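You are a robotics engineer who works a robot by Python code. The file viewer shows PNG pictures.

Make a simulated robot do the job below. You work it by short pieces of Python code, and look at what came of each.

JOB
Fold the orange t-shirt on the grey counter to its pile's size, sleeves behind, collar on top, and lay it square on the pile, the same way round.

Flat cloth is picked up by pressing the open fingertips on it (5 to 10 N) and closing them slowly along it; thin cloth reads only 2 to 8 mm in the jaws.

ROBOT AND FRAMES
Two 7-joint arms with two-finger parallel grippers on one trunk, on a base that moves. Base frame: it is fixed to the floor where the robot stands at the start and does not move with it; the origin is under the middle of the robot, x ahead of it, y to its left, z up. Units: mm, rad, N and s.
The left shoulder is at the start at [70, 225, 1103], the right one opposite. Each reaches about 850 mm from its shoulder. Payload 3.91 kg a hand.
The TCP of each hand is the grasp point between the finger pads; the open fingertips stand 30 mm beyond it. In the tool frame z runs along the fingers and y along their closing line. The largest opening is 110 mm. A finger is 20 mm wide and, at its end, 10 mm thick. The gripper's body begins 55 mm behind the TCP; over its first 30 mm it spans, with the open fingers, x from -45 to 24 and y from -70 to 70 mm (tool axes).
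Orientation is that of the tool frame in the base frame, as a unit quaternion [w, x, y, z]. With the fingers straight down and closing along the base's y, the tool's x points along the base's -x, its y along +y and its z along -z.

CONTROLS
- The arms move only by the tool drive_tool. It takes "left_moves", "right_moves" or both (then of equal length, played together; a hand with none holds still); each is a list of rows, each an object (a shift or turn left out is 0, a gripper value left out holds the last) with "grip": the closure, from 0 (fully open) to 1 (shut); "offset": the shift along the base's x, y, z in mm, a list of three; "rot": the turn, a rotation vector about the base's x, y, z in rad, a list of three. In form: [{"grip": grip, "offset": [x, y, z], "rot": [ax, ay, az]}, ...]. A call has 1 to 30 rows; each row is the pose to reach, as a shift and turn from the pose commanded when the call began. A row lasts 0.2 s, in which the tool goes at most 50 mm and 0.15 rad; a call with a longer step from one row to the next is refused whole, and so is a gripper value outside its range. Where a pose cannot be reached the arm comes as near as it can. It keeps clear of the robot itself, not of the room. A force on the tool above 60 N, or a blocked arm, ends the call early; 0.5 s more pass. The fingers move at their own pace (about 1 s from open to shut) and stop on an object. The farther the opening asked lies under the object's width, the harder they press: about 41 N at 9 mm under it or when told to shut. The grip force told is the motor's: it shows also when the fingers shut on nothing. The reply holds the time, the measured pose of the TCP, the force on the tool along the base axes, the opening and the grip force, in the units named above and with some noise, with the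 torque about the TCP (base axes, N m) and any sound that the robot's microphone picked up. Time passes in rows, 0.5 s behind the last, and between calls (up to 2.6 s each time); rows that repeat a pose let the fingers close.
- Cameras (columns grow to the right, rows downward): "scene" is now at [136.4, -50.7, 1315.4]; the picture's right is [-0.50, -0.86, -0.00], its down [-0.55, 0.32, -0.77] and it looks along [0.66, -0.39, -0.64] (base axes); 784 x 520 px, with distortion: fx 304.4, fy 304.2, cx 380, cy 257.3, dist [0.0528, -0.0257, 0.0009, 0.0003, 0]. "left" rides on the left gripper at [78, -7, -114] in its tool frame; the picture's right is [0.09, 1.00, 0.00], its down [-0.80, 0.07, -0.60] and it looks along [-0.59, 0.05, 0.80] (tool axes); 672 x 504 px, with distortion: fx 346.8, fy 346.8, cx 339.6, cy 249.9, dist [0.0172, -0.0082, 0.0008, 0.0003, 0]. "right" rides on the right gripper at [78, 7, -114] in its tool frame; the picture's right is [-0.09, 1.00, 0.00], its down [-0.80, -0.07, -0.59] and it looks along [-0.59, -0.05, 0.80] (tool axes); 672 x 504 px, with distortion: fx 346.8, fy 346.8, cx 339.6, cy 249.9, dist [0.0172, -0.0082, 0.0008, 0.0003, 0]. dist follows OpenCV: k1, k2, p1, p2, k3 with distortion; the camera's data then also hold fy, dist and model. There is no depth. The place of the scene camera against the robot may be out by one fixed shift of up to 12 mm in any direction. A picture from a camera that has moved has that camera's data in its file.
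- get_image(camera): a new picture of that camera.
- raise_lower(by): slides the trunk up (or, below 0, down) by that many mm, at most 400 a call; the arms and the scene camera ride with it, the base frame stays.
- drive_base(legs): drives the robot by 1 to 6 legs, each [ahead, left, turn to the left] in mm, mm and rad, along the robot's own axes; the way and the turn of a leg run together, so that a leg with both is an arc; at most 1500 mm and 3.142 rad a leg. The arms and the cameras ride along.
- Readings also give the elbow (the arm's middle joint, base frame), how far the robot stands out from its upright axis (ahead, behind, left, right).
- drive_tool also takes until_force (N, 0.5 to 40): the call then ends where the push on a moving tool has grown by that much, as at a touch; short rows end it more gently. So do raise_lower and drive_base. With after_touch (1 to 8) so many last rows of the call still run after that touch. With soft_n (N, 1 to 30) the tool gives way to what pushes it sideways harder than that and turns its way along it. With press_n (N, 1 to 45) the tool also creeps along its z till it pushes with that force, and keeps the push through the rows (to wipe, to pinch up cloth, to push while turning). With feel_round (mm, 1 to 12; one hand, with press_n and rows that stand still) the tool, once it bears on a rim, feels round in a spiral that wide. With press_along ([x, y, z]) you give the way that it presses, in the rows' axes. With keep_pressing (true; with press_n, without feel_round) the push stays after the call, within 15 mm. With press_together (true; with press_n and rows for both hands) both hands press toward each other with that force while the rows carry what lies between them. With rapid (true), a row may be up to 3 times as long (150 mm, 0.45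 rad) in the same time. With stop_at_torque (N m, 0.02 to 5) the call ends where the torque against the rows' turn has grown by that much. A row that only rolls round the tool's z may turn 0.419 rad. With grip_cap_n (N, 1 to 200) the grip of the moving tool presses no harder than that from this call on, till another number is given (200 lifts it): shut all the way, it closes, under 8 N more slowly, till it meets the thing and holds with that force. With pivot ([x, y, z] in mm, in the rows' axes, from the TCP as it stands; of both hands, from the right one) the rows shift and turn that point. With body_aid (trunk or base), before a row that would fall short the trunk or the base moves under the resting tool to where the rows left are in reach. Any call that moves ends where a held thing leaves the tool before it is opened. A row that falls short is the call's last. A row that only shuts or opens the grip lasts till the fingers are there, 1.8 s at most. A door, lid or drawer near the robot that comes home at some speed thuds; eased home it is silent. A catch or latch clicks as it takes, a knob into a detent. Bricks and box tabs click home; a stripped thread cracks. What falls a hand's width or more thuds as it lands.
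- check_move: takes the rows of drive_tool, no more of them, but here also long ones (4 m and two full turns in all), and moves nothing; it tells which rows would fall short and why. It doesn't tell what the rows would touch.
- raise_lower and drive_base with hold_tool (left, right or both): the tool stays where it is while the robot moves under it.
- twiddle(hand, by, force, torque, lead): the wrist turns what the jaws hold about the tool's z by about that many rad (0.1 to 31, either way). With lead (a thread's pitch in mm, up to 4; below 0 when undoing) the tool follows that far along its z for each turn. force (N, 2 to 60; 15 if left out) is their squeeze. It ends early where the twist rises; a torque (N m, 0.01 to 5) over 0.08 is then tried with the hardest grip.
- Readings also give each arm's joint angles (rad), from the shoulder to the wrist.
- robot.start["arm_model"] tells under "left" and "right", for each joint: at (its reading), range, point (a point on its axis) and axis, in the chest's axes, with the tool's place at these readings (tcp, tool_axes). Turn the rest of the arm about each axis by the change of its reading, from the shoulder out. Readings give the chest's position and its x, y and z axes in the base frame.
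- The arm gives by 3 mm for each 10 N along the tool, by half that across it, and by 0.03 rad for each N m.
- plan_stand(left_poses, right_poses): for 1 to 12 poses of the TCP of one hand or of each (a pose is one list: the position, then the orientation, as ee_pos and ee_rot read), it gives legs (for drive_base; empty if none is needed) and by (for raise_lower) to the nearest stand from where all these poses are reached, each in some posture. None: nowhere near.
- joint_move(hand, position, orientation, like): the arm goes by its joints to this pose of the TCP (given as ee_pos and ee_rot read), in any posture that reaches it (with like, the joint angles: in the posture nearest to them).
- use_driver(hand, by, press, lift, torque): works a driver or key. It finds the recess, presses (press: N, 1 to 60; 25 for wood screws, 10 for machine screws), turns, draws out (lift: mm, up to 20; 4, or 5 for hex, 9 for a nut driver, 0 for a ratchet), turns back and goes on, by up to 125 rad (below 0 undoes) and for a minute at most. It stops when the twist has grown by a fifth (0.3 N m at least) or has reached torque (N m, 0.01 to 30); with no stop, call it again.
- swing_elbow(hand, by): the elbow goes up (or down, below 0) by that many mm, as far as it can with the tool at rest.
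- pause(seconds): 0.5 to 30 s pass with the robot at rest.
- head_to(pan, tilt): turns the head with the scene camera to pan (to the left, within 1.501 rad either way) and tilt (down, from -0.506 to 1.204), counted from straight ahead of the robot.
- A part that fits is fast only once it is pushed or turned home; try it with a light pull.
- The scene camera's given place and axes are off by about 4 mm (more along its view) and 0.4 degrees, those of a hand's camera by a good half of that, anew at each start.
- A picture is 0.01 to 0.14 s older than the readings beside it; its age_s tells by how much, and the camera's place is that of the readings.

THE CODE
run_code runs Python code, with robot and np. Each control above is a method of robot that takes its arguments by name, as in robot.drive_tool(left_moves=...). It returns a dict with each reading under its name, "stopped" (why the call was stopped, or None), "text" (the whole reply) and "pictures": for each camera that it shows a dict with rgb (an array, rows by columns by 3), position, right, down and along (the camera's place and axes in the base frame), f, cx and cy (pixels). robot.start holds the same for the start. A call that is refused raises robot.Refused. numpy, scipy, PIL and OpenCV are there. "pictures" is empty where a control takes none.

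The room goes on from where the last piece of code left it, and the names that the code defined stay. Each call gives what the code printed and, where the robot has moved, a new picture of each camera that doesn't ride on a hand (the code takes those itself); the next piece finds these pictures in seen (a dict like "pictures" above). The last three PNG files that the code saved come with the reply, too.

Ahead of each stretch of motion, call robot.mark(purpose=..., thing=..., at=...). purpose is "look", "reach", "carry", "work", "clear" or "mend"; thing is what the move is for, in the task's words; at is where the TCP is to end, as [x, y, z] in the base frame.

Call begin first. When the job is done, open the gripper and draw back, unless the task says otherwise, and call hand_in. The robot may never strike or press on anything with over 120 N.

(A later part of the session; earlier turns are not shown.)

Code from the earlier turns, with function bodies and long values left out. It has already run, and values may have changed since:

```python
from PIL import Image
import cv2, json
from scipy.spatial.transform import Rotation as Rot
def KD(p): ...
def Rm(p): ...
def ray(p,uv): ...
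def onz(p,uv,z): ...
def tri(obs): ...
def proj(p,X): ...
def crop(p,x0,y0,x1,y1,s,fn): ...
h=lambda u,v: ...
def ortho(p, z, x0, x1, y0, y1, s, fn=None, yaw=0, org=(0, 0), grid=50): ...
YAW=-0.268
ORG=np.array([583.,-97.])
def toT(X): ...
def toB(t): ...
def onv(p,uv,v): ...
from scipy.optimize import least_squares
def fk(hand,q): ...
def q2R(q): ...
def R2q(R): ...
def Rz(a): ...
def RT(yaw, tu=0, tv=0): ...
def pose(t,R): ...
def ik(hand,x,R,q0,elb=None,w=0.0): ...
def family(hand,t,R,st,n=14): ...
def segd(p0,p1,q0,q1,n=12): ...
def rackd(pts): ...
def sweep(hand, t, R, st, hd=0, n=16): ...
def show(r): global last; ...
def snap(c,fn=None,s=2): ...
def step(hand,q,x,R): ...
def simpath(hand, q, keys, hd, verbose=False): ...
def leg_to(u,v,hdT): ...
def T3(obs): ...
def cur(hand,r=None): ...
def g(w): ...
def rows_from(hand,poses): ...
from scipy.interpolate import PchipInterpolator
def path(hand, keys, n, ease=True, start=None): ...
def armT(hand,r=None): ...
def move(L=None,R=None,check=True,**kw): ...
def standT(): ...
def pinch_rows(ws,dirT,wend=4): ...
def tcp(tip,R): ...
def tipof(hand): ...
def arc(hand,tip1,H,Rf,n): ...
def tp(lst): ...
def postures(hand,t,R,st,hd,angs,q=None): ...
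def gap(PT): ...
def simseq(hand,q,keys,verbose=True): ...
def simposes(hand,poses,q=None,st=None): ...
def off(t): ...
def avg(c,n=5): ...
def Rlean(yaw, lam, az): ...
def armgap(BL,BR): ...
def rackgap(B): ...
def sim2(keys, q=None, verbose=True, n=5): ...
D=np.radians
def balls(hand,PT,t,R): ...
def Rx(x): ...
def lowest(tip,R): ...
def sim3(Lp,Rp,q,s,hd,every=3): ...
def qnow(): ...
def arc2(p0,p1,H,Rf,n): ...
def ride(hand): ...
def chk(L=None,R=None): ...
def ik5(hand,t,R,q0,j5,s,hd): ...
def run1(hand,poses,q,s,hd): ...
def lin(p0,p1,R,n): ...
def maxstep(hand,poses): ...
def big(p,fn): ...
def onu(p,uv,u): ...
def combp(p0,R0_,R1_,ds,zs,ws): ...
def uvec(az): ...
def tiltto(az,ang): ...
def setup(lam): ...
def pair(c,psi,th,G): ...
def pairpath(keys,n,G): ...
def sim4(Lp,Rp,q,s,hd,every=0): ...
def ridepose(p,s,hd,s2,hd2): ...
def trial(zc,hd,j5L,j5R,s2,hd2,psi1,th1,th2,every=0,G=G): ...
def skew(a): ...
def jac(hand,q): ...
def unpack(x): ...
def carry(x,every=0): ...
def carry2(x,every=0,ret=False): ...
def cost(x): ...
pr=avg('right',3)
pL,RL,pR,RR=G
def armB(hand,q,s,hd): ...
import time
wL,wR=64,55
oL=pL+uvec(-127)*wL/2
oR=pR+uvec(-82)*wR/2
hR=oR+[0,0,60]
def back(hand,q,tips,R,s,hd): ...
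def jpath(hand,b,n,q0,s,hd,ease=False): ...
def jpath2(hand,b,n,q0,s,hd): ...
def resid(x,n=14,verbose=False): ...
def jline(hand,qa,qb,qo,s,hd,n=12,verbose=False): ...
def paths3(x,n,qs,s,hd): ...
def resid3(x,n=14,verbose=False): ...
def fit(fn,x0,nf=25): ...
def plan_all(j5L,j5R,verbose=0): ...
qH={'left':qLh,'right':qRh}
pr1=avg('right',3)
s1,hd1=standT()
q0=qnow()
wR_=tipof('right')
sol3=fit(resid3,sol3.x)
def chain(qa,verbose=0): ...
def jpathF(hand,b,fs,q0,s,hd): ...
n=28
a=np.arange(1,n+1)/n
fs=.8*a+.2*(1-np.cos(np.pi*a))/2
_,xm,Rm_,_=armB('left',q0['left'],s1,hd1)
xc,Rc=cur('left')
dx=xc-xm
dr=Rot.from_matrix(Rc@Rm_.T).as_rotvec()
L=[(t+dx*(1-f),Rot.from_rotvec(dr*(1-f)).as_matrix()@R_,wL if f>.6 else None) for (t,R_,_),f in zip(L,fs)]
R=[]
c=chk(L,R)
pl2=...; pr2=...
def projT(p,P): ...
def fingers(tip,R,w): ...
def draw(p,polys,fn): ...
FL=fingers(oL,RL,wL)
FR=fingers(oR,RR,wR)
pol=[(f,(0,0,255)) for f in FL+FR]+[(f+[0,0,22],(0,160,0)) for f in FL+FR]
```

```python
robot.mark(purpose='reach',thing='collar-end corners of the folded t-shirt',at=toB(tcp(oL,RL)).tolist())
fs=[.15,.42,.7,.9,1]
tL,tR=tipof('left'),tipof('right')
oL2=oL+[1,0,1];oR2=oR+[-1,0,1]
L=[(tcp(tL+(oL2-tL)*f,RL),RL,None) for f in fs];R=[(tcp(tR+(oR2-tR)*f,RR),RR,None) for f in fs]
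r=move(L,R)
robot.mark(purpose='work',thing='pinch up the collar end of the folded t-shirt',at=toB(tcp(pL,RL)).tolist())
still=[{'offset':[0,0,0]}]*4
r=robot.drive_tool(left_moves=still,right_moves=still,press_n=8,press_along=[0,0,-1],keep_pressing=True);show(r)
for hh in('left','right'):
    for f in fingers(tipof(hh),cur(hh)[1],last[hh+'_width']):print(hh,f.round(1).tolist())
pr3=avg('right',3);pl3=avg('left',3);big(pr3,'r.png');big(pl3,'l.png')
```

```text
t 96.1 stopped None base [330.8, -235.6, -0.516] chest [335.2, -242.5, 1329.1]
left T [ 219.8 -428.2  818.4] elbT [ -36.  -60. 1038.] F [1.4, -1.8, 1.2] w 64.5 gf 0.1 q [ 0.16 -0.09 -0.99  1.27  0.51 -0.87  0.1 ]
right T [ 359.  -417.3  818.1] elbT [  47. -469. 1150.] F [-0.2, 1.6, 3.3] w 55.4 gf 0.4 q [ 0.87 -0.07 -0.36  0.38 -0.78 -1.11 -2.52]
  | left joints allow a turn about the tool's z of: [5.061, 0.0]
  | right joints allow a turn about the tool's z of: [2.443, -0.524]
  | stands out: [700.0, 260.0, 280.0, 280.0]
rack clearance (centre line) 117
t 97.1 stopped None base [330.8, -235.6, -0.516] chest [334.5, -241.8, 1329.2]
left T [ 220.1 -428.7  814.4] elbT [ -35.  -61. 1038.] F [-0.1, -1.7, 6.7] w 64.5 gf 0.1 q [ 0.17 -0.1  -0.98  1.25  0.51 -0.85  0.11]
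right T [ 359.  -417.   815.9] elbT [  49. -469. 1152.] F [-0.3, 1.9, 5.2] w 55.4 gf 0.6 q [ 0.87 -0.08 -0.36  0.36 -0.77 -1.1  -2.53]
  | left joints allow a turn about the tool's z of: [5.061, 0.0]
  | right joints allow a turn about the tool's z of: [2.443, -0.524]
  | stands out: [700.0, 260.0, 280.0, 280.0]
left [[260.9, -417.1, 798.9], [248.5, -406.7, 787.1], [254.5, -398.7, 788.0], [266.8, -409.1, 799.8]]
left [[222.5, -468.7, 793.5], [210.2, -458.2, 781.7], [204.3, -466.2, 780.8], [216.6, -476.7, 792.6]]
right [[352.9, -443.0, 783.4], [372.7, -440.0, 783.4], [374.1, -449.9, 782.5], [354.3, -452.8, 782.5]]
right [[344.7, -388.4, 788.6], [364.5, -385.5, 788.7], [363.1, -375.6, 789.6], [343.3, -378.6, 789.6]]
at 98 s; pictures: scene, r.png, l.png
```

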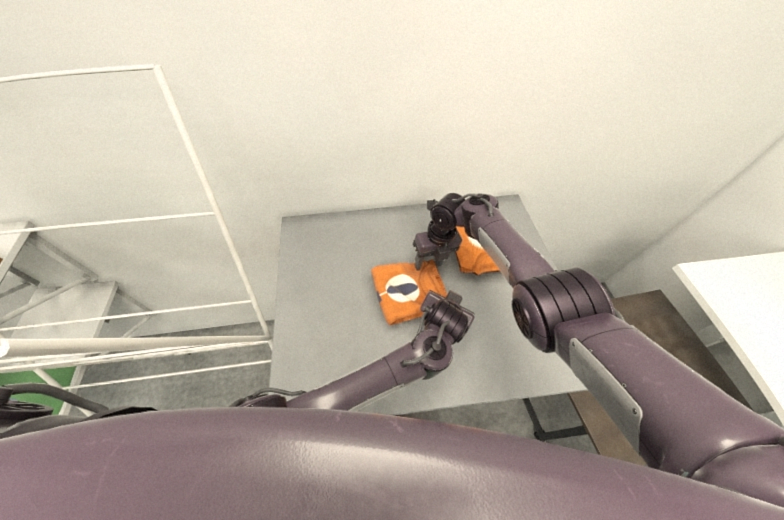

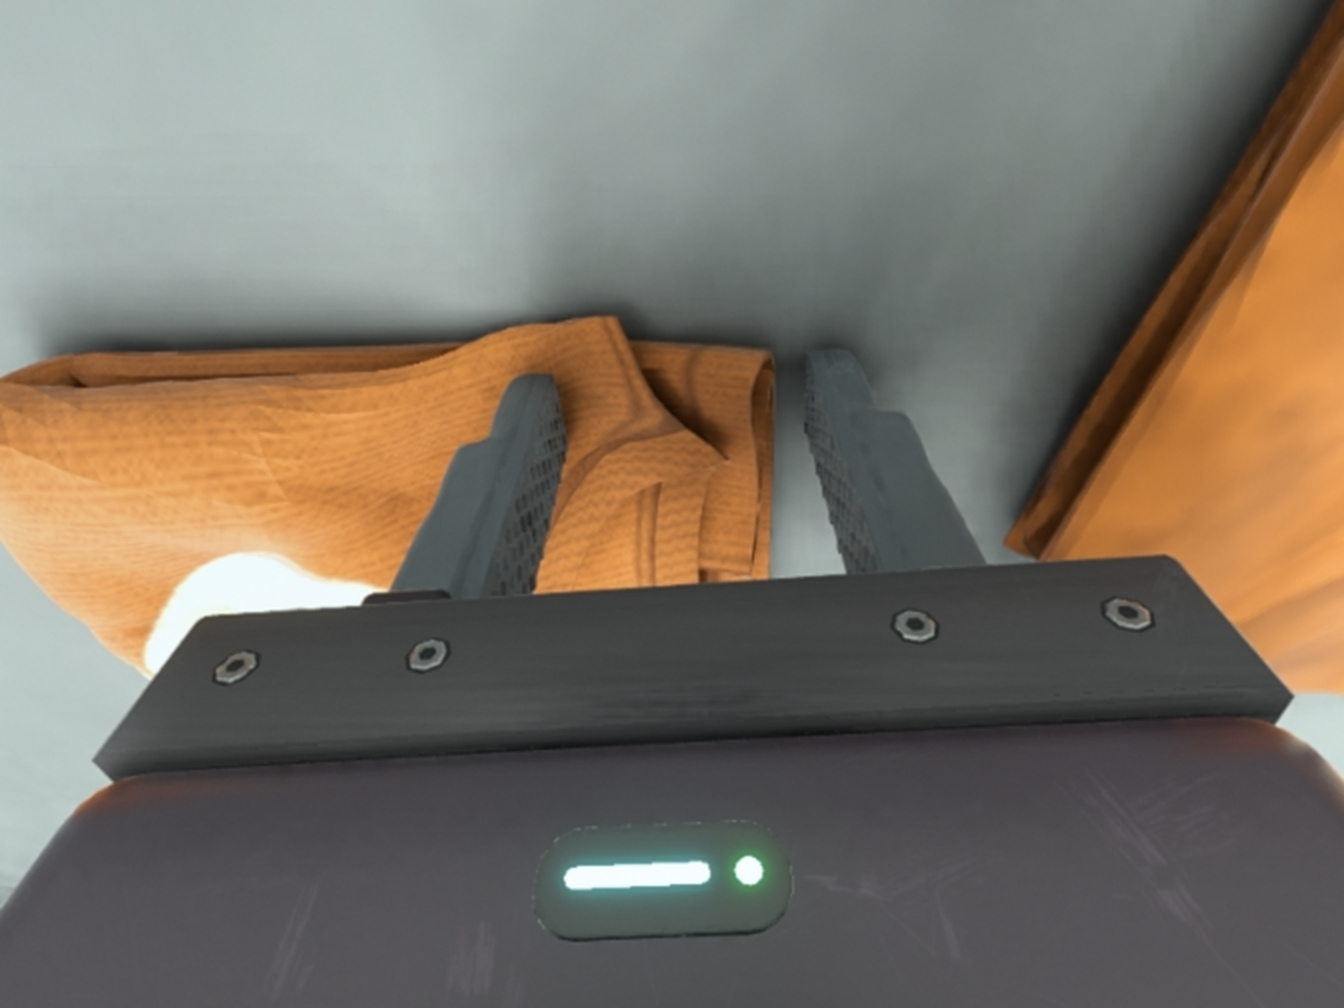

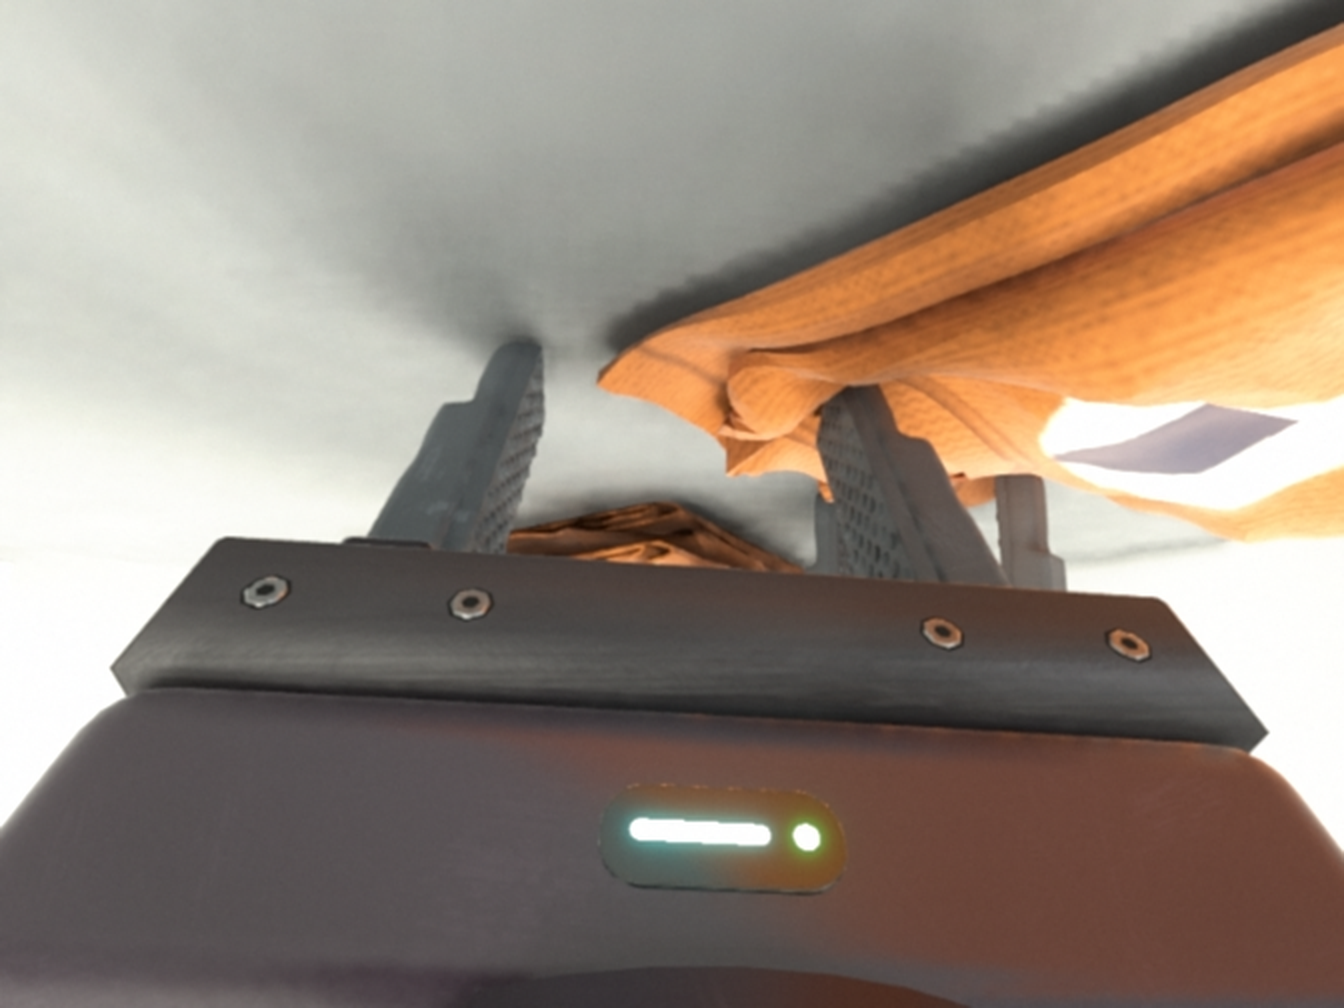

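```python
def scoop(hand,az,ws,t0,dz,tmax,wend=8):
    t,R=cur(hand);w0=last[hand+'_width'];d=uvec(az);sg=-np.sign(R[:,1]@d)   # inner finger side
    A=t+R@[0,sg*w0/2,30];out=[];wl=[w0]+list(ws[:-1])
    for w,wa in zip(ws,wl):
        wa=max(wa,wend);ti=min(tmax,max(t0,dz/(wa+10)));Rn=tiltto(az,ti-t0)@R
        out.append((A-Rn@[0,sg*wa/2,30],Rn,w))
    return out
wsL=[64,64]+list(np.linspace(64,12,12)[1:])+[0,0,0];wsR=[55,55]+list(np.linspace(55,12,12)[1:])+[0,0,0]
L=scoop('left',-127,wsL,.085,6.3,.17);R=scoop('right',-82,wsR,.093,7.6,.21)
s1c,hd1=standT();print(sim4(L,R,qnow(),s1c+[7,-3,0],hd1));c=chk(L,R);print(c)
for l,r_ in zip(L,R):print(l[0].round(1),r_[0].round(1),round(l[2]),round(r_[2]))
if 'every row is in reach' in c and 'short' not in c:
    r=move(L,R,press_n=8,press_along=[0,0,-1]);print(tipof('left'),tipof('right'))
    pr4=avg('right',3);pl4=avg('left',3);big(pr4,'r.png');big(pl4,'l.png')
```

```text
({'arms': 49, 'rack': 30, 'eL': 0, 'eR': 0, 'j2L': -0.11, 'j2R': -0.1, 'cam': 0}, {'left': array([ 0.2 , -0.06, -1.03,  1.24,  0.57, -0.88,  0.07]), 'right': array([ 0.9 , -0.1 , -0.25,  0.26, -0.78, -1.07, -2.6 ])})
every row is in reach
[ 220.1 -428.7  814.4] [ 359.1 -417.6  815.2] 64 55
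[ 220.2 -428.5  814.4] [ 359.1 -417.5  815.2] 64 55
[ 220.2 -428.5  814.4] [ 359.1 -417.5  815.2] 59 51
[ 221.6 -426.7  814.4] [ 358.8 -415.7  815.2] 55 47
[ 222.9 -425.   814.4] [ 358.6 -414.   815.2] 50 43
[ 224.2 -423.2  814.5] [ 358.3 -412.4  815.2] 45 39
[ 225.5 -421.5  814.5] [ 358.1 -410.8  815.2] 40 35
[ 226.7 -419.8  814.5] [ 357.9 -409.2  815.2] 36 32
[ 228.  -418.1  814.5] [ 357.6 -407.7  815.2] 31 28
[ 229.1 -416.5  814.6] [ 357.4 -406.3  815.2] 26 24
[ 230.3 -414.9  814.6] [ 357.2 -404.6  815.5] 21 20
[ 231.7 -413.   815. ] [ 356.9 -402.8  815.9] 17 16
[ 233.1 -411.2  815.4] [ 356.6 -400.9  816.3] 12 12
[ 234.5 -409.3  815.8] [ 356.3 -399.   816.7] 0 0
[ 235.7 -407.7  816.2] [ 356.  -397.   817.1] 0 0
[ 235.7 -407.7  816.2] [ 356.  -397.   817.1] 0 0
t 102.1 stopped None base [330.8, -235.6, -0.516] chest [333.4, -241.7, 1329.1]
left T [ 235.5 -409.2  815.7] elbT [ -24.  -51. 1038.] F [-2.5, -1.8, 8.0] w 7.0 gf 13.0 q [ 0.19 -0.05 -1.01  1.26  0.55 -0.88  0.06]
right T [ 357.5 -398.3  818.2] elbT [  58. -464. 1164.] F [-1.3, 0.1, 8.9] w 7.8 gf 38.3 q [ 0.92 -0.1  -0.26  0.25 -0.78 -1.06 -2.59]
  | left joints allow a turn about the tool's z of: [5.236, -0.175]
  | right joints allow a turn about the tool's z of: [2.443, -0.349]
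  | stands out: [700.0, 260.0, 290.0, 290.0]
rack clearance (centre line) 116
[ 252.01 -416.69  791.84] [ 356.68 -392.18  788.85]
at 102 s; pictures: scene, r.png, l.png
```

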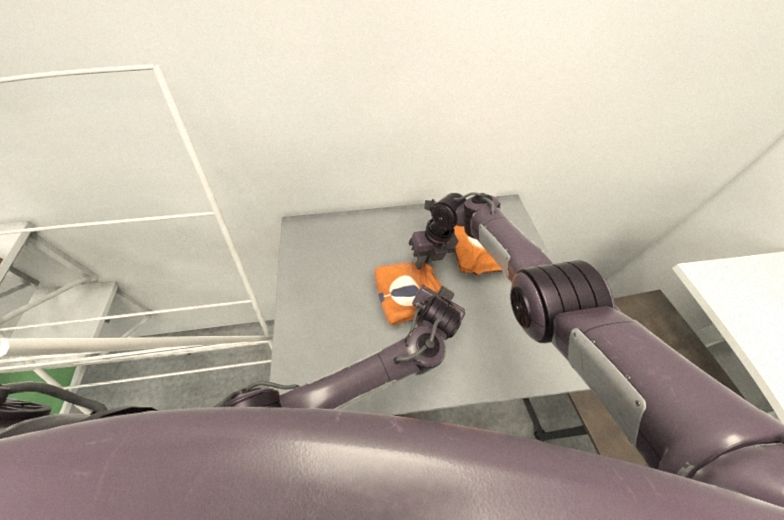

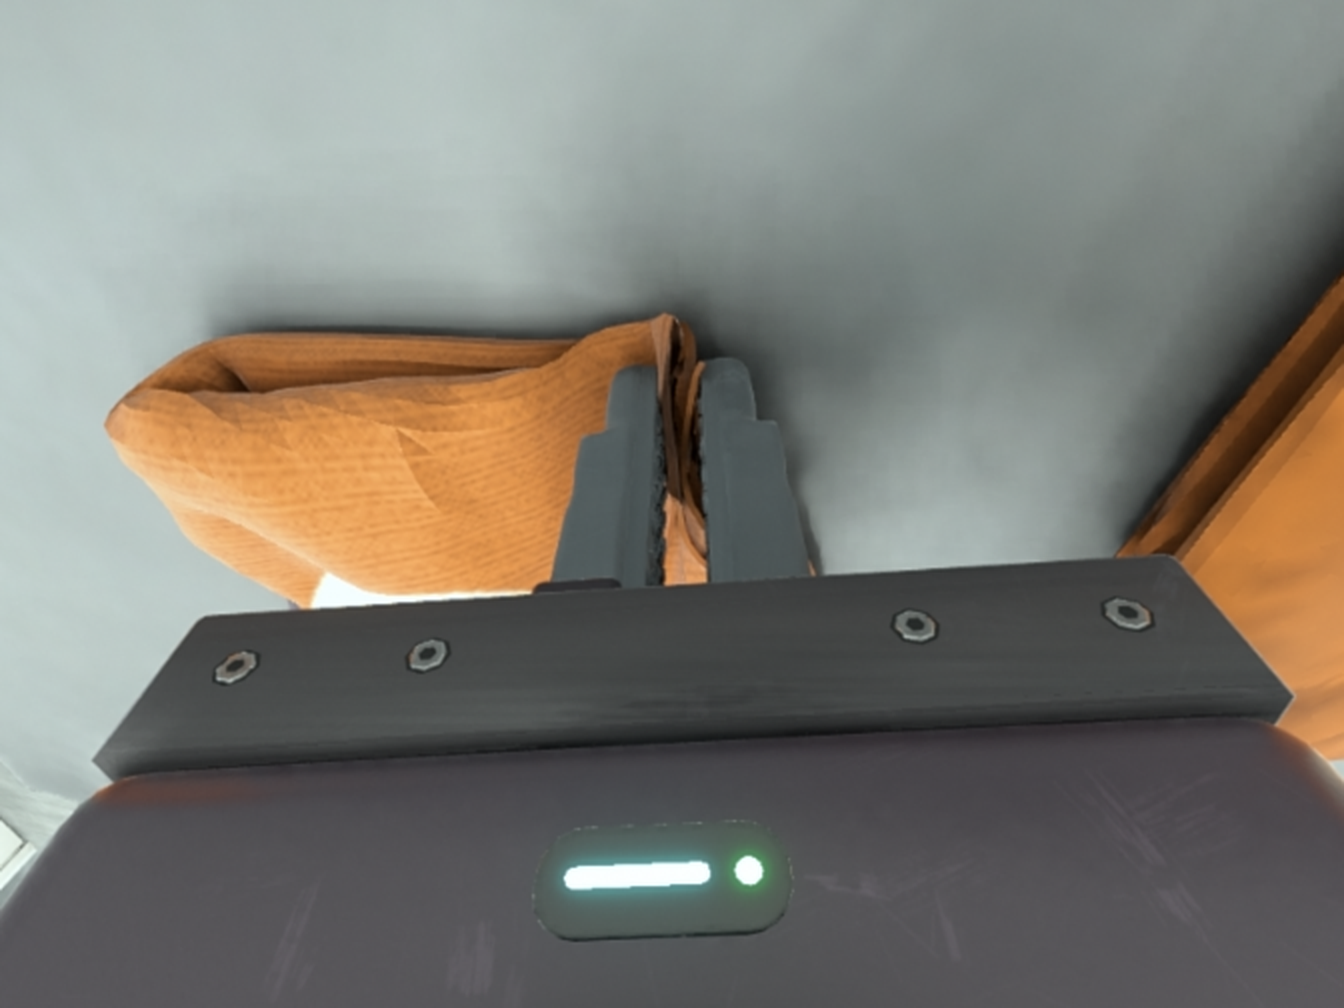

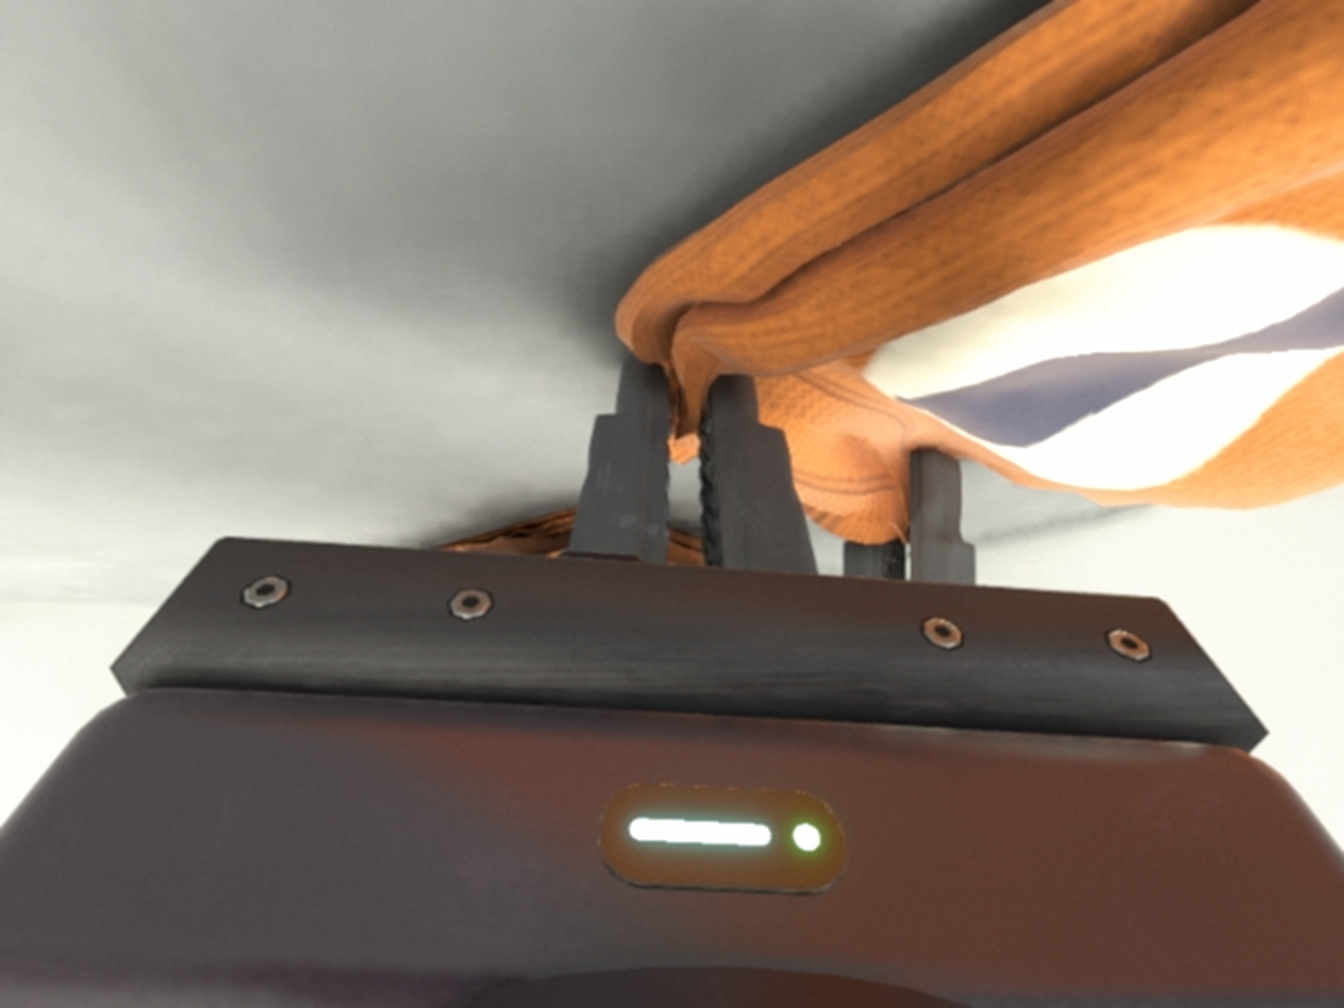

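```python
ps4=avg('scene',3);ortho(ps4,800,130,560,-740,-180,2,'o.png',yaw=YAW,org=ORG,grid=50)
print(robot.get_image(camera='left')['text'][:900])
s1,hd1=standT();sC=toT(last['chest position']);print(s1,sC)
qn=qnow()
for hh in qn:print(hh,cur(hh)[0]-armB(hh,qn[hh],sC,hd1)[1])
pLa,pRa=tipof('left'),tipof('right');RLa,RRa=cur('left')[1],cur('right')[1]
G2=(pLa,RL,pRa,RR);cA=(pLa+pRa)/2;print(cA,np.linalg.norm(pLa-pRa))
def bottom(k):
    # lowest corners of the hanging packet for key (u,v,z,psi,pitch)
    e=uvec(8+k[3]);c=np.array(k[:3])-e*13+uvec(98+k[3])*15-[0,0,152]
    return [c+e*a for a in(-85,-40,0,40,85)]
def pilepen(k):
    m=0
    for p in bottom(k):
        m=max(m,min(p[0]+20-305,-495-p[1],822-p[2]))
    return m
def stage1(x,n,s,hd,q,every=0):
    K=[(0,*cA,0,6),(.25,*x[0:5]),(.5,*x[5:10]),(.75,*x[10:15]),(1,*x[15:20])]
    K_=np.array(K,float);P_=PchipInterpolator(K_[:,0],K_[:,1:]);ks=P_(np.arange(1,n+1)/n);Rh=Rz(hd);q=dict(q);res=[];pk=K_[0,1:]
    for k in ks:
        l,r_=pair(k[:3],D(k[3]),D(k[4]),G2);B={}
        for hh,(t,R,_) in(('left',l),('right',r_)):
            q[hh],e,pts=step(hh,q[hh],Rh.T@(t-s),Rh.T@R);B[hh]=balls(hh,pts@Rh.T+s,t,R)
            res+=[e*.5,max(0,-.15-q[hh][1])*150,max(0,-1.6-q[hh][5])*100,max(0,.25-q[hh][3])*50,max(0,abs(q[hh][4])-1.36)*50]
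        rg=rackgap(B['left']);res+=[max(0,27-rg)*.6,pilepen(k)*.2]+list((k-pk)*[.03,.03,.03,.08,.1]);pk=k
        if every:print(k.round(),round(rg),round(armgap(B['left'],B['right'])),round(pilepen(k)),q['left'],q['right'])
    return res,q
def stage2(kend,q,s,hd,hd_2,every=0,vg=-597):
    c2=ridepose(kend[:3],s1,hd,s1,hd_2);s2=ridepose(s,s1,hd,s1,hd_2)
    L,R=pairpath([(0,*c2,kend[3]+np.degrees(hd_2-hd),kend[4]),(.35,472,vg,978,-99,60),(.5,478,vg,945,-99,62),(.8,410,vg,900,-99,55),(1,352,vg,832,-99,47)],10,G2)
    return c2,sim4(L,R,q,s2,hd_2,every)[0]
def res1(x):
    res,q=stage1(x,12,sC,hd1,qn)
    c2=ridepose(x[15:18],s1,hd1,s1,-.37)
    return np.array(res+list((c2-[455,-580,985])*[.1,.1,.3])+[(x[18]-7+99)*.3,(x[19]-50)*.1])
x0=np.array([285,-432,845,-24,6, 300,-455,910,-60,20, 380,-470,965,-84,35, 480,-495,985,-90,45],float)
t=time.time()
so=least_squares(res1,x0,max_nfev=25,x_scale=10,jac=lambda x:(lambda r0:np.array([(res1(x+np.eye(20)[i]*.5)-r0)/.5 for i in range(20)]).T)(res1(x)))
print(so.cost,so.x.reshape(4,5),time.time()-t)
_,q=stage1(so.x,12,sC,hd1,qn,1)
for h2 in(-.25,-.31,-.37):print(h2,stage2(so.x[15:20],q,sC,hd1,h2))
```

```text
taken
[-206.5  -200.44 1329.1 ] [-202.37 -205.63 1329.1 ]
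left [ 0.75 -0.52 -2.69]
right [-0.28 -0.64 -3.86]
[ 304.34 -404.43  790.35] 107.54497425669753
6.5455748916234775 [[ 342.29 -419.62  853.17  -22.16   15.19]
 [ 392.21 -431.93  909.14  -42.6    26.03]
 [ 442.68 -444.34  963.95  -63.73   36.64]
 [ 494.7  -494.99  984.99  -91.32   46.7 ]] 3.3725290298461914
[ 316. -410.  812.   -8.    9.] 33 43 0 [ 0.24 -0.05 -0.93  1.31  0.39 -1.04 -0.03] [ 0.94 -0.08 -0.18  0.25 -0.8  -1.08 -2.49]
[ 328. -415.  833.  -15.   12.] 33 43 0 [ 0.26 -0.03 -0.88  1.36  0.28 -1.11 -0.11] [ 0.96 -0.05 -0.1   0.28 -0.85 -1.1  -2.38]
[ 342. -420.  853.  -22.   15.] 33 43 0 [ 0.29 -0.03 -0.82  1.39  0.16 -1.17 -0.19] [ 0.96 -0.03 -0.03  0.31 -0.9  -1.1  -2.26]
[ 358. -424.  872.  -29.   19.] 33 43 0 [ 0.33 -0.04 -0.76  1.4   0.05 -1.22 -0.28] [ 0.96 -0.01  0.04  0.35 -0.93 -1.09 -2.16]
[ 375. -428.  891.  -36.   22.] 33 43 0 [ 0.38 -0.05 -0.7   1.38 -0.06 -1.26 -0.36] [ 0.95  0.01  0.1   0.39 -0.95 -1.07 -2.07]
[ 392. -432.  909.  -43.   26.] 33 43 0 [ 0.43 -0.06 -0.65  1.36 -0.15 -1.29 -0.45] [ 0.93  0.02  0.15  0.47 -0.97 -1.05 -1.97]
[ 409. -436.  929.  -49.   30.] 33 43 0 [ 0.48 -0.07 -0.6   1.34 -0.25 -1.31 -0.54] [ 0.89  0.02  0.19  0.58 -0.98 -1.04 -1.85]
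[ 426. -439.  949.  -56.   33.] 33 43 0 [ 0.53 -0.08 -0.55  1.31 -0.34 -1.31 -0.63] [ 0.84  0.    0.21  0.7  -0.97 -1.02 -1.76]
[ 443. -444.  964.  -64.   37.] 33 43 0 [ 0.59 -0.08 -0.5   1.26 -0.43 -1.28 -0.73] [ 0.78 -0.01  0.22  0.82 -0.91 -0.99 -1.69]
[ 460. -455.  974.  -72.   40.] 33 43 0 [ 0.67 -0.09 -0.47  1.16 -0.51 -1.21 -0.84] [ 0.72 -0.02  0.2   0.94 -0.8  -0.94 -1.64]
[ 477. -473.  981.  -81.   43.] 32 43 0 [ 0.78 -0.1  -0.46  1.   -0.57 -1.1  -0.96] [ 0.66 -0.02  0.17  1.03 -0.64 -0.88 -1.6 ]
[ 495. -495.  985.  -91.   47.] 30 43 0 [ 0.92 -0.13 -0.46  0.76 -0.61 -0.93 -1.12] [ 0.61 -0.01  0.11  1.1  -0.44 -0.81 -1.58]
-0.25 (array([ 494.11, -496.39,  984.99]), {'arms': 43, 'rack': 33, 'eL': 4, 'eR': 0, 'j2L': -0.4, 'j2R': 0.02, 'cam': 0})
-0.31 (array([ 475.11, -537.87,  984.99]), {'arms': 43, 'rack': 26, 'eL': 0, 'eR': 0, 'j2L': -0.25, 'j2R': 0.01, 'cam': 0})
-0.37 (array([ 453.65, -578.14,  984.99]), {'arms': 43, 'rack': 21, 'eL': 0, 'eR': 0, 'j2L': -0.15, 'j2R': -0.01, 'cam': 0})
at 102 s; pictures: o.png
```

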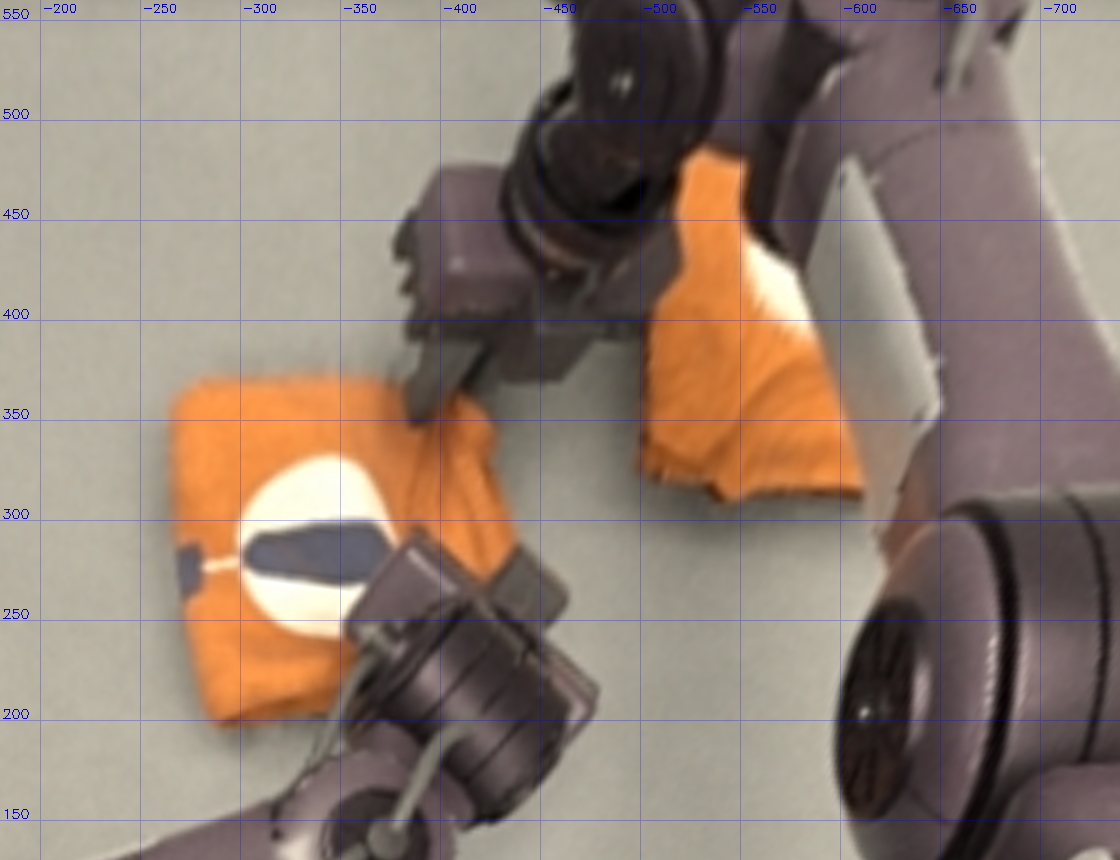

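```python
def res1(x):
    res,q=stage1(x,12,sC,hd1,qn)
    c2=ridepose(x[15:18],s1,hd1,s1,-.375)
    K_=np.array([(0,*cA,0,6),(.25,*x[0:5]),(.5,*x[5:10]),(.75,*x[10:15]),(1,*x[15:20])]);ks=PchipInterpolator(K_[:,0],K_[:,1:])(np.arange(1,13)/12)
    ex=[max(0,k[0]-300)*np.clip((955-k[2])/40,0,1)*.12 for k in ks]
    return np.array(res+ex+list((c2-[455,-583,985])*[.1,.1,.3])+[(x[18]-7.2+99)*.3,(x[19]-50)*.1])
x0=np.array([295,-425,860,-20,10, 310,-445,935,-55,25, 400,-460,975,-78,38, 490,-495,985,-91,47],float)
so=least_squares(res1,x0,max_nfev=30,x_scale=10,jac=lambda x:(lambda r0:np.array([(res1(x+np.eye(20)[i]*.5)-r0)/.5 for i in range(20)]).T)(res1(x)))
print(so.cost,so.x.reshape(4,5))
_,q=stage1(so.x,16,sC,hd1,qn,1)
for h2 in(-.375,):print(h2,stage2(so.x[15:20],q,sC,hd1,h2))
```

```text
8.651276283443359 [[ 296.98 -414.67  852.31  -32.86   18.52]
 [ 305.52 -431.15  929.13  -62.4    30.15]
 [ 402.31 -463.51  983.41  -76.41   38.52]
 [ 495.26 -495.17  984.95  -91.44   47.17]]
[ 301. -406.  804.   -9.    9.] 33 43 0 [ 0.21 -0.03 -0.96  1.33  0.41 -1.04 -0.03] [ 0.87 -0.05 -0.23  0.37 -0.92 -1.07 -2.34]
[ 299. -409.  820.  -17.   12.] 33 43 0 [ 0.21  0.01 -0.93  1.42  0.31 -1.1  -0.12] [ 0.79 -0.01 -0.15  0.53 -1.05 -1.09 -2.13]
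[ 297. -412.  836.  -25.   15.] 33 43 0 [ 0.21  0.04 -0.9   1.49  0.2  -1.16 -0.2 ] [ 0.72  0.02 -0.07  0.69 -1.15 -1.11 -1.94]
[ 297. -415.  852.  -33.   19.] 33 43 0 [ 0.21  0.06 -0.86  1.55  0.09 -1.21 -0.28] [ 0.64  0.03  0.02  0.83 -1.23 -1.13 -1.78]
[ 298. -418.  871.  -41.   22.] 33 43 0 [ 0.21  0.06 -0.8   1.6  -0.03 -1.25 -0.37] [ 0.57  0.02  0.11  0.99 -1.3  -1.14 -1.63]
[ 299. -422.  891.  -49.   25.] 33 43 0 [ 0.21  0.05 -0.73  1.64 -0.16 -1.3  -0.47] [ 0.5  -0.    0.19  1.14 -1.34 -1.16 -1.49]
[ 302. -426.  911.  -57.   28.] 33 43 0 [ 0.21  0.02 -0.66  1.67 -0.27 -1.34 -0.56] [ 0.45 -0.03  0.25  1.27 -1.36 -1.17 -1.38]
[ 306. -431.  929.  -62.   30.] 33 43 0 [ 0.22 -0.01 -0.61  1.68 -0.36 -1.37 -0.64] [ 0.4  -0.05  0.29  1.38 -1.36 -1.17 -1.31]
[ 318. -438.  946.  -67.   32.] 33 43 0 [ 0.26 -0.04 -0.56  1.66 -0.42 -1.39 -0.71] [ 0.41 -0.06  0.31  1.42 -1.32 -1.16 -1.29]
[ 344. -446.  964.  -70.   34.] 33 43 8 [ 0.33 -0.09 -0.5   1.59 -0.48 -1.4  -0.78] [ 0.44 -0.05  0.3   1.4  -1.24 -1.14 -1.3 ]
[ 375. -455.  977.  -73.   36.] 33 43 0 [ 0.43 -0.13 -0.45  1.48 -0.51 -1.38 -0.85] [ 0.49 -0.04  0.27  1.35 -1.12 -1.11 -1.34]
[ 402. -464.  983.  -76.   39.] 33 43 0 [ 0.52 -0.14 -0.42  1.37 -0.54 -1.33 -0.91] [ 0.52 -0.01  0.23  1.29 -0.98 -1.05 -1.39]
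[ 426. -471.  984.  -80.   41.] 33 43 0 [ 0.6  -0.13 -0.41  1.25 -0.56 -1.26 -0.97] [ 0.54  0.01  0.18  1.25 -0.84 -0.98 -1.43]
[ 449. -479.  985.  -84.   43.] 33 43 0 [ 0.69 -0.13 -0.41  1.12 -0.56 -1.17 -1.03] [ 0.55  0.02  0.13  1.21 -0.71 -0.92 -1.46]
[ 472. -487.  985.  -88.   45.] 33 43 0 [ 0.79 -0.13 -0.42  0.96 -0.56 -1.08 -1.11] [ 0.58  0.03  0.09  1.16 -0.59 -0.85 -1.48]
[ 495. -495.  985.  -91.   47.] 32 43 0 [ 0.9  -0.15 -0.42  0.78 -0.55 -0.96 -1.2 ] [ 0.61  0.03  0.05  1.09 -0.47 -0.78 -1.5 ]
-0.375 (array([ 452.28, -581.68,  984.95]), {'arms': 43, 'rack': 21, 'eL': 0, 'eR': 0, 'j2L': -0.16, 'j2R': 0.03, 'cam': 0})
at 102 s; pictures: none, as the robot has not moved
```

```python
xs1=so.x.copy()
K1=np.array([(0,*cA,0,6),(.25,*xs1[0:5]),(.5,*xs1[5:10]),(.75,*xs1[10:15]),(1,*xs1[15:20])]);P1=PchipInterpolator(K1[:,0],K1[:,1:])
def poses1(fs,blend=None):
    L=[];R=[]
    for f in fs:
        k=P1(f);l,r_=pair(k[:3],D(k[3]),D(k[4]),G2)
        if blend:
            b=max(0,1-f/blend);l0,r0=pair(cA,0,D(6),G2);o=[]
            for (t,R_,_),(t0,R0_,_),Ra in((l,l0,RLa),(r_,r0,RRa)):
                Rn=R_@Rot.from_rotvec(b*Rot.from_matrix(R0_.T@Ra).as_rotvec()).as_matrix();o.append((tcp(t+30*R_[:,2],Rn),Rn,None))
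            l,r_=o
        L.append(l);R.append(r_)
    return L,R
L,R=poses1(np.array([.08,.24,.44,.65,.85,1])*.25,.25)
L=[(t+[0,0,3],R_,w) for t,R_,w in L];R=[(t+[0,0,3],R_,w) for t,R_,w in R]
print(maxstep('left',L),maxstep('right',R))
kend=P1(1);robot.mark(purpose='carry',thing='folded orange t-shirt to the pile',at=toB(pair((352,-597,832),D(-99),D(47),G2)[1][0]).tolist())
r=move(L,R);print(tipof('left'),tipof('right'))
pr5=avg('right',3);pl5=avg('left',3);ps5=avg('scene',3);big(pr5,'r.png');big(pl5,'l.png');Image.fromarray(ps5['rgb'][170:380,320:560]).resize((1200,1050),Image.LANCZOS).save('s.png')
```

```text
[np.float64(14.138557695057889), 0.13077848600142994] [np.float64(16.51242326791355), 0.12840812653477662]
t 103.8 stopped None base [330.8, -235.6, -0.516] chest [335.3, -242.7, 1329.0]
left T [ 235.4 -386.5  876.6] elbT [  -8.  -15. 1038.] F [0.7, -0.9, -1.3] w 6.8 gf 11.3 q [ 0.21  0.07 -0.86  1.57  0.08 -1.21 -0.26]
right T [ 339.6 -442.2  878.7] elbT [  -9. -491. 1096.] F [-0.5, 1.6, -0.6] w 7.8 gf 37.8 q [ 0.61  0.01  0.04  0.89 -1.26 -1.16 -1.76]
  | left joints allow a turn about the tool's z of: [5.236, -1.047]
  | right joints allow a turn about the tool's z of: [1.396, -2.793]
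  | stands out: [680.0, 260.0, 300.0, 290.0]
rack clearance (centre line) 109
[ 246.77 -394.66  850.06] [ 344.61 -431.36  851.16]
at 104 s; pictures: scene, r.png, l.png, s.png
```

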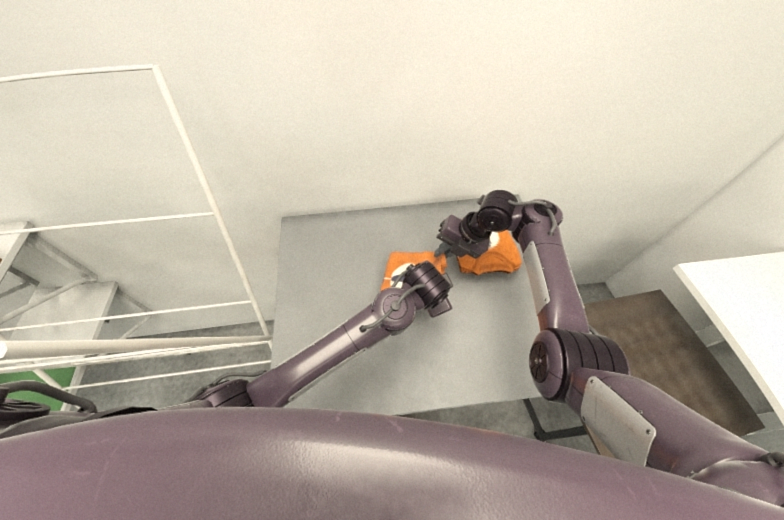

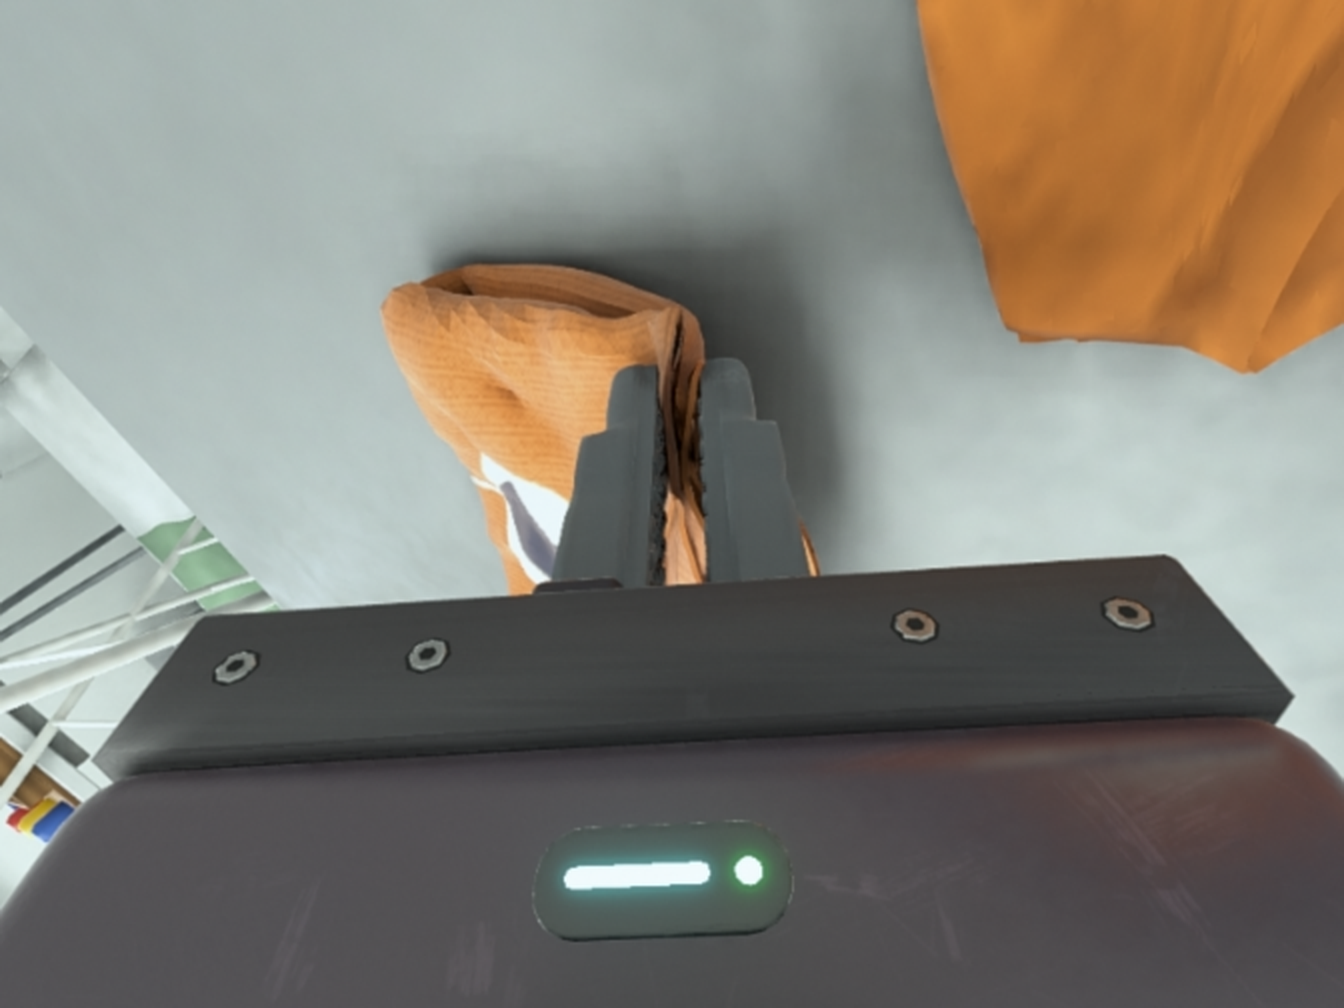

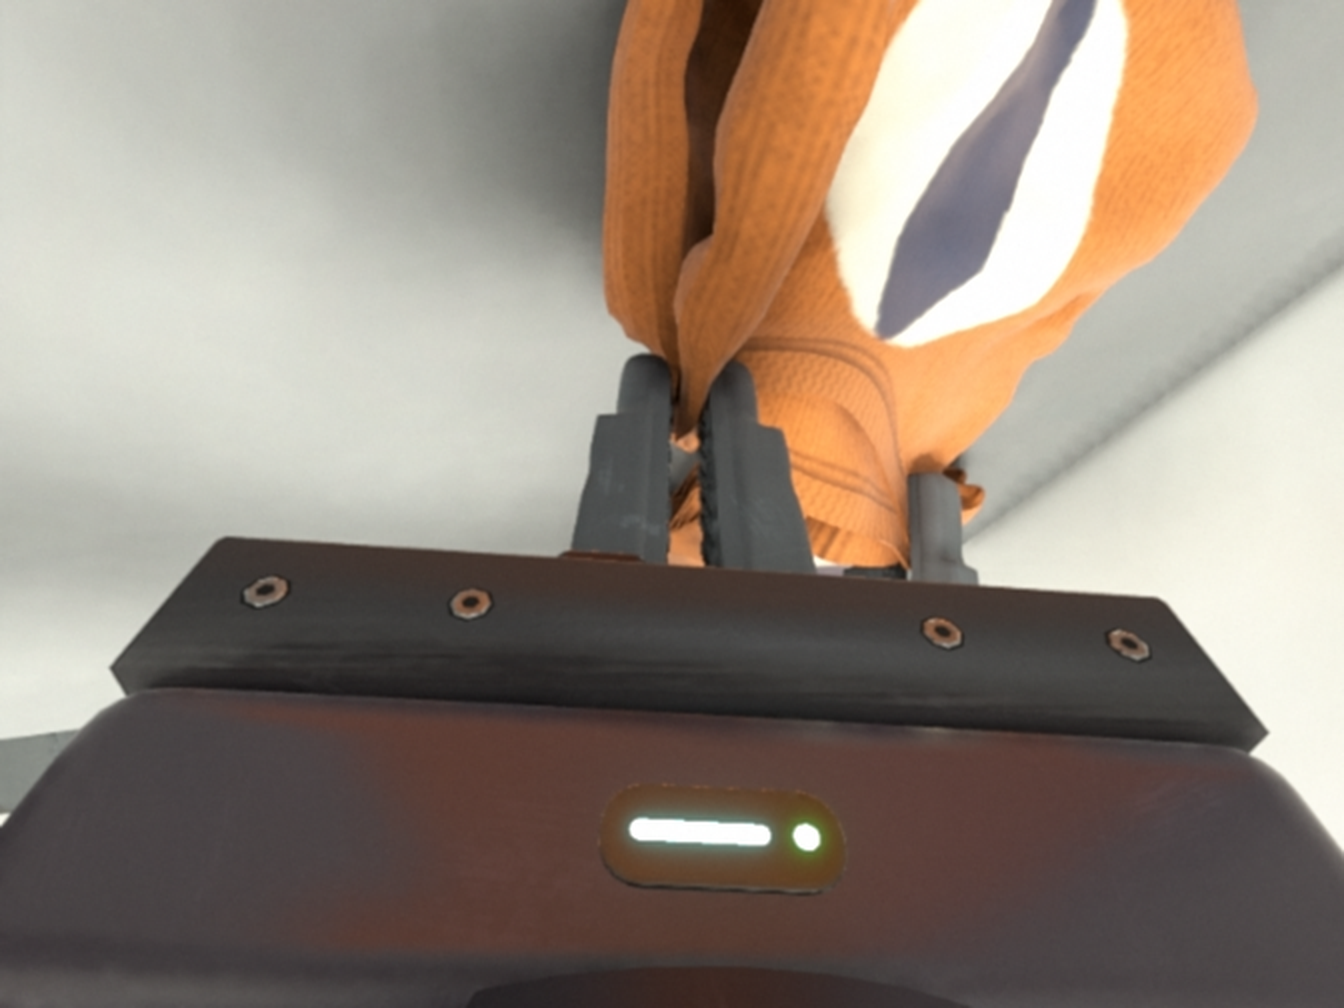

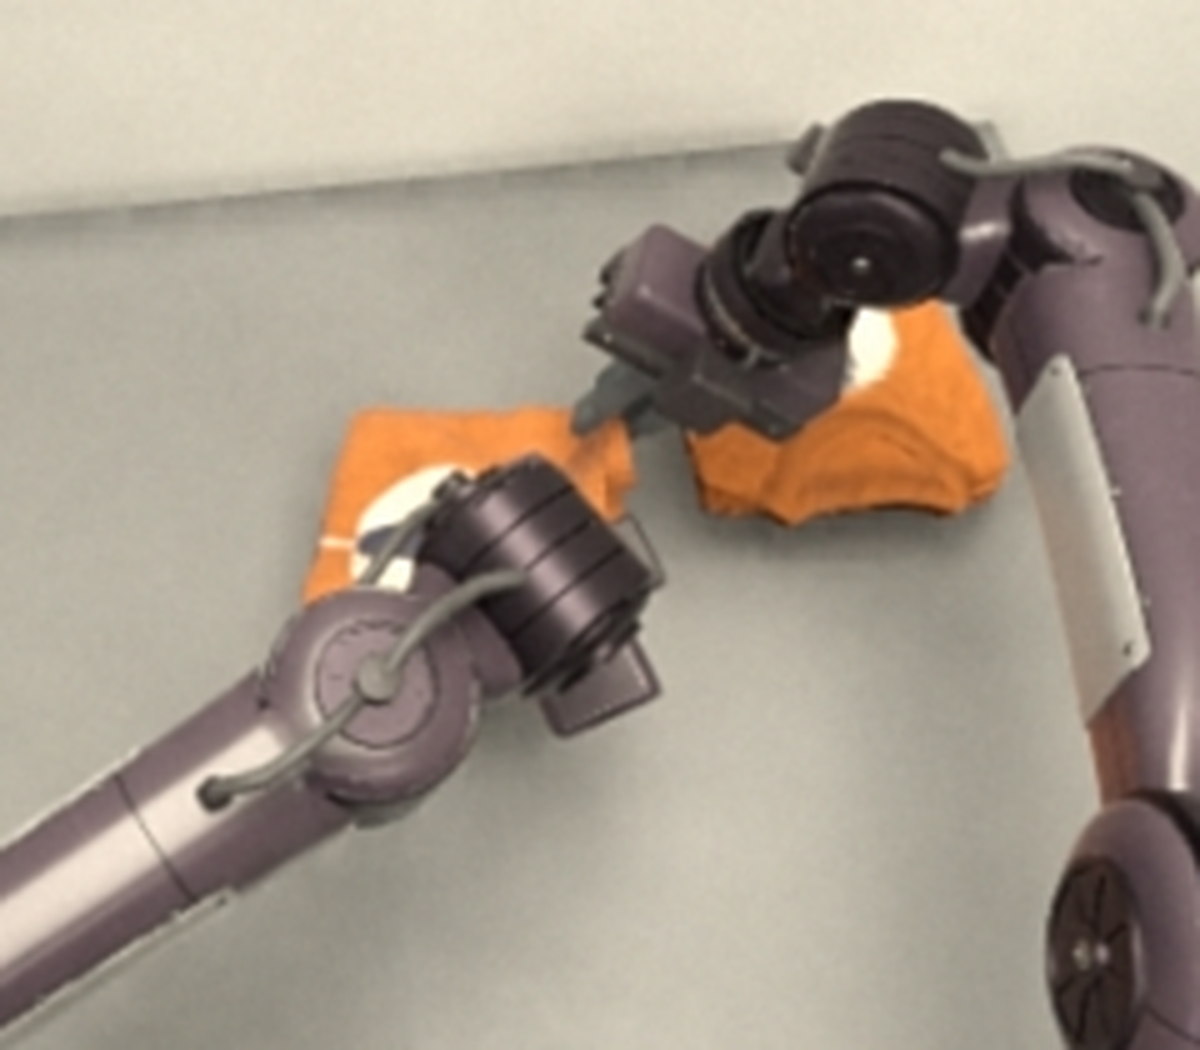

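```python
n=17;a=np.arange(1,n+1)/n;a=.55*a+.45*(1-np.cos(np.pi*a))/2
L,R=poses1(.25+.75*a)
L=[(t+[0,0,2],R_,w) for t,R_,w in L];R=[(t+[0,0,2],R_,w) for t,R_,w in R]
sC=toT(last['chest position'])
print(maxstep('left',L),maxstep('right',R),sim4(L,R,qnow(),sC,hd1))
r=move(L,R);print(tipof('left'),tipof('right'))
pr6=avg('right',3);pl6=avg('left',3);ps6=avg('scene',3);big(pr6,'r.png');big(pl6,'l.png');Image.fromarray(ps6['rgb'][110:320,340:580]).resize((1200,1050),Image.LANCZOS).save('s.png')
```

```text
[np.float64(31.751500169165855), 0.10328230897584982] [np.float64(27.7973702701282), 0.10328230897584986] ({'arms': 43, 'rack': 31, 'eL': 0, 'eR': 0, 'j2L': -0.14, 'j2R': -0.08, 'cam': 0}, {'left': array([ 0.89, -0.14, -0.42,  0.8 , -0.56, -0.97, -1.19]), 'right': array([ 0.6 ,  0.02,  0.06,  1.11, -0.47, -0.79, -1.5 ])})
t 108.9 stopped None base [330.8, -235.6, -0.516] chest [337.1, -243.7, 1329.9]
left T [ 473.5 -431.  1008.9] elbT [ 139. -108. 1156.] F [-0.1, -1.7, 0.1] w 6.2 gf 9.8 q [ 0.88 -0.13 -0.43  0.83 -0.58 -0.98 -1.16]
right T [ 485.4 -550.3 1008.1] elbT [ -15. -494. 1093.] F [-0.5, 1.7, -0.7] w 7.6 gf 37.6 q [ 0.6   0.03  0.05  1.13 -0.47 -0.79 -1.48]
  | left joints allow a turn about the tool's z of: [3.84, -0.873]
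  | right joints allow a turn about the tool's z of: [0.873, -3.665]
  | stands out: [790.0, 260.0, 290.0, 300.0]
rack clearance (centre line) 90
[ 485.18 -443.57  984.28] [ 509.09 -547.51  989.84]
at 110 s; pictures: scene, r.png, l.png, s.png
```

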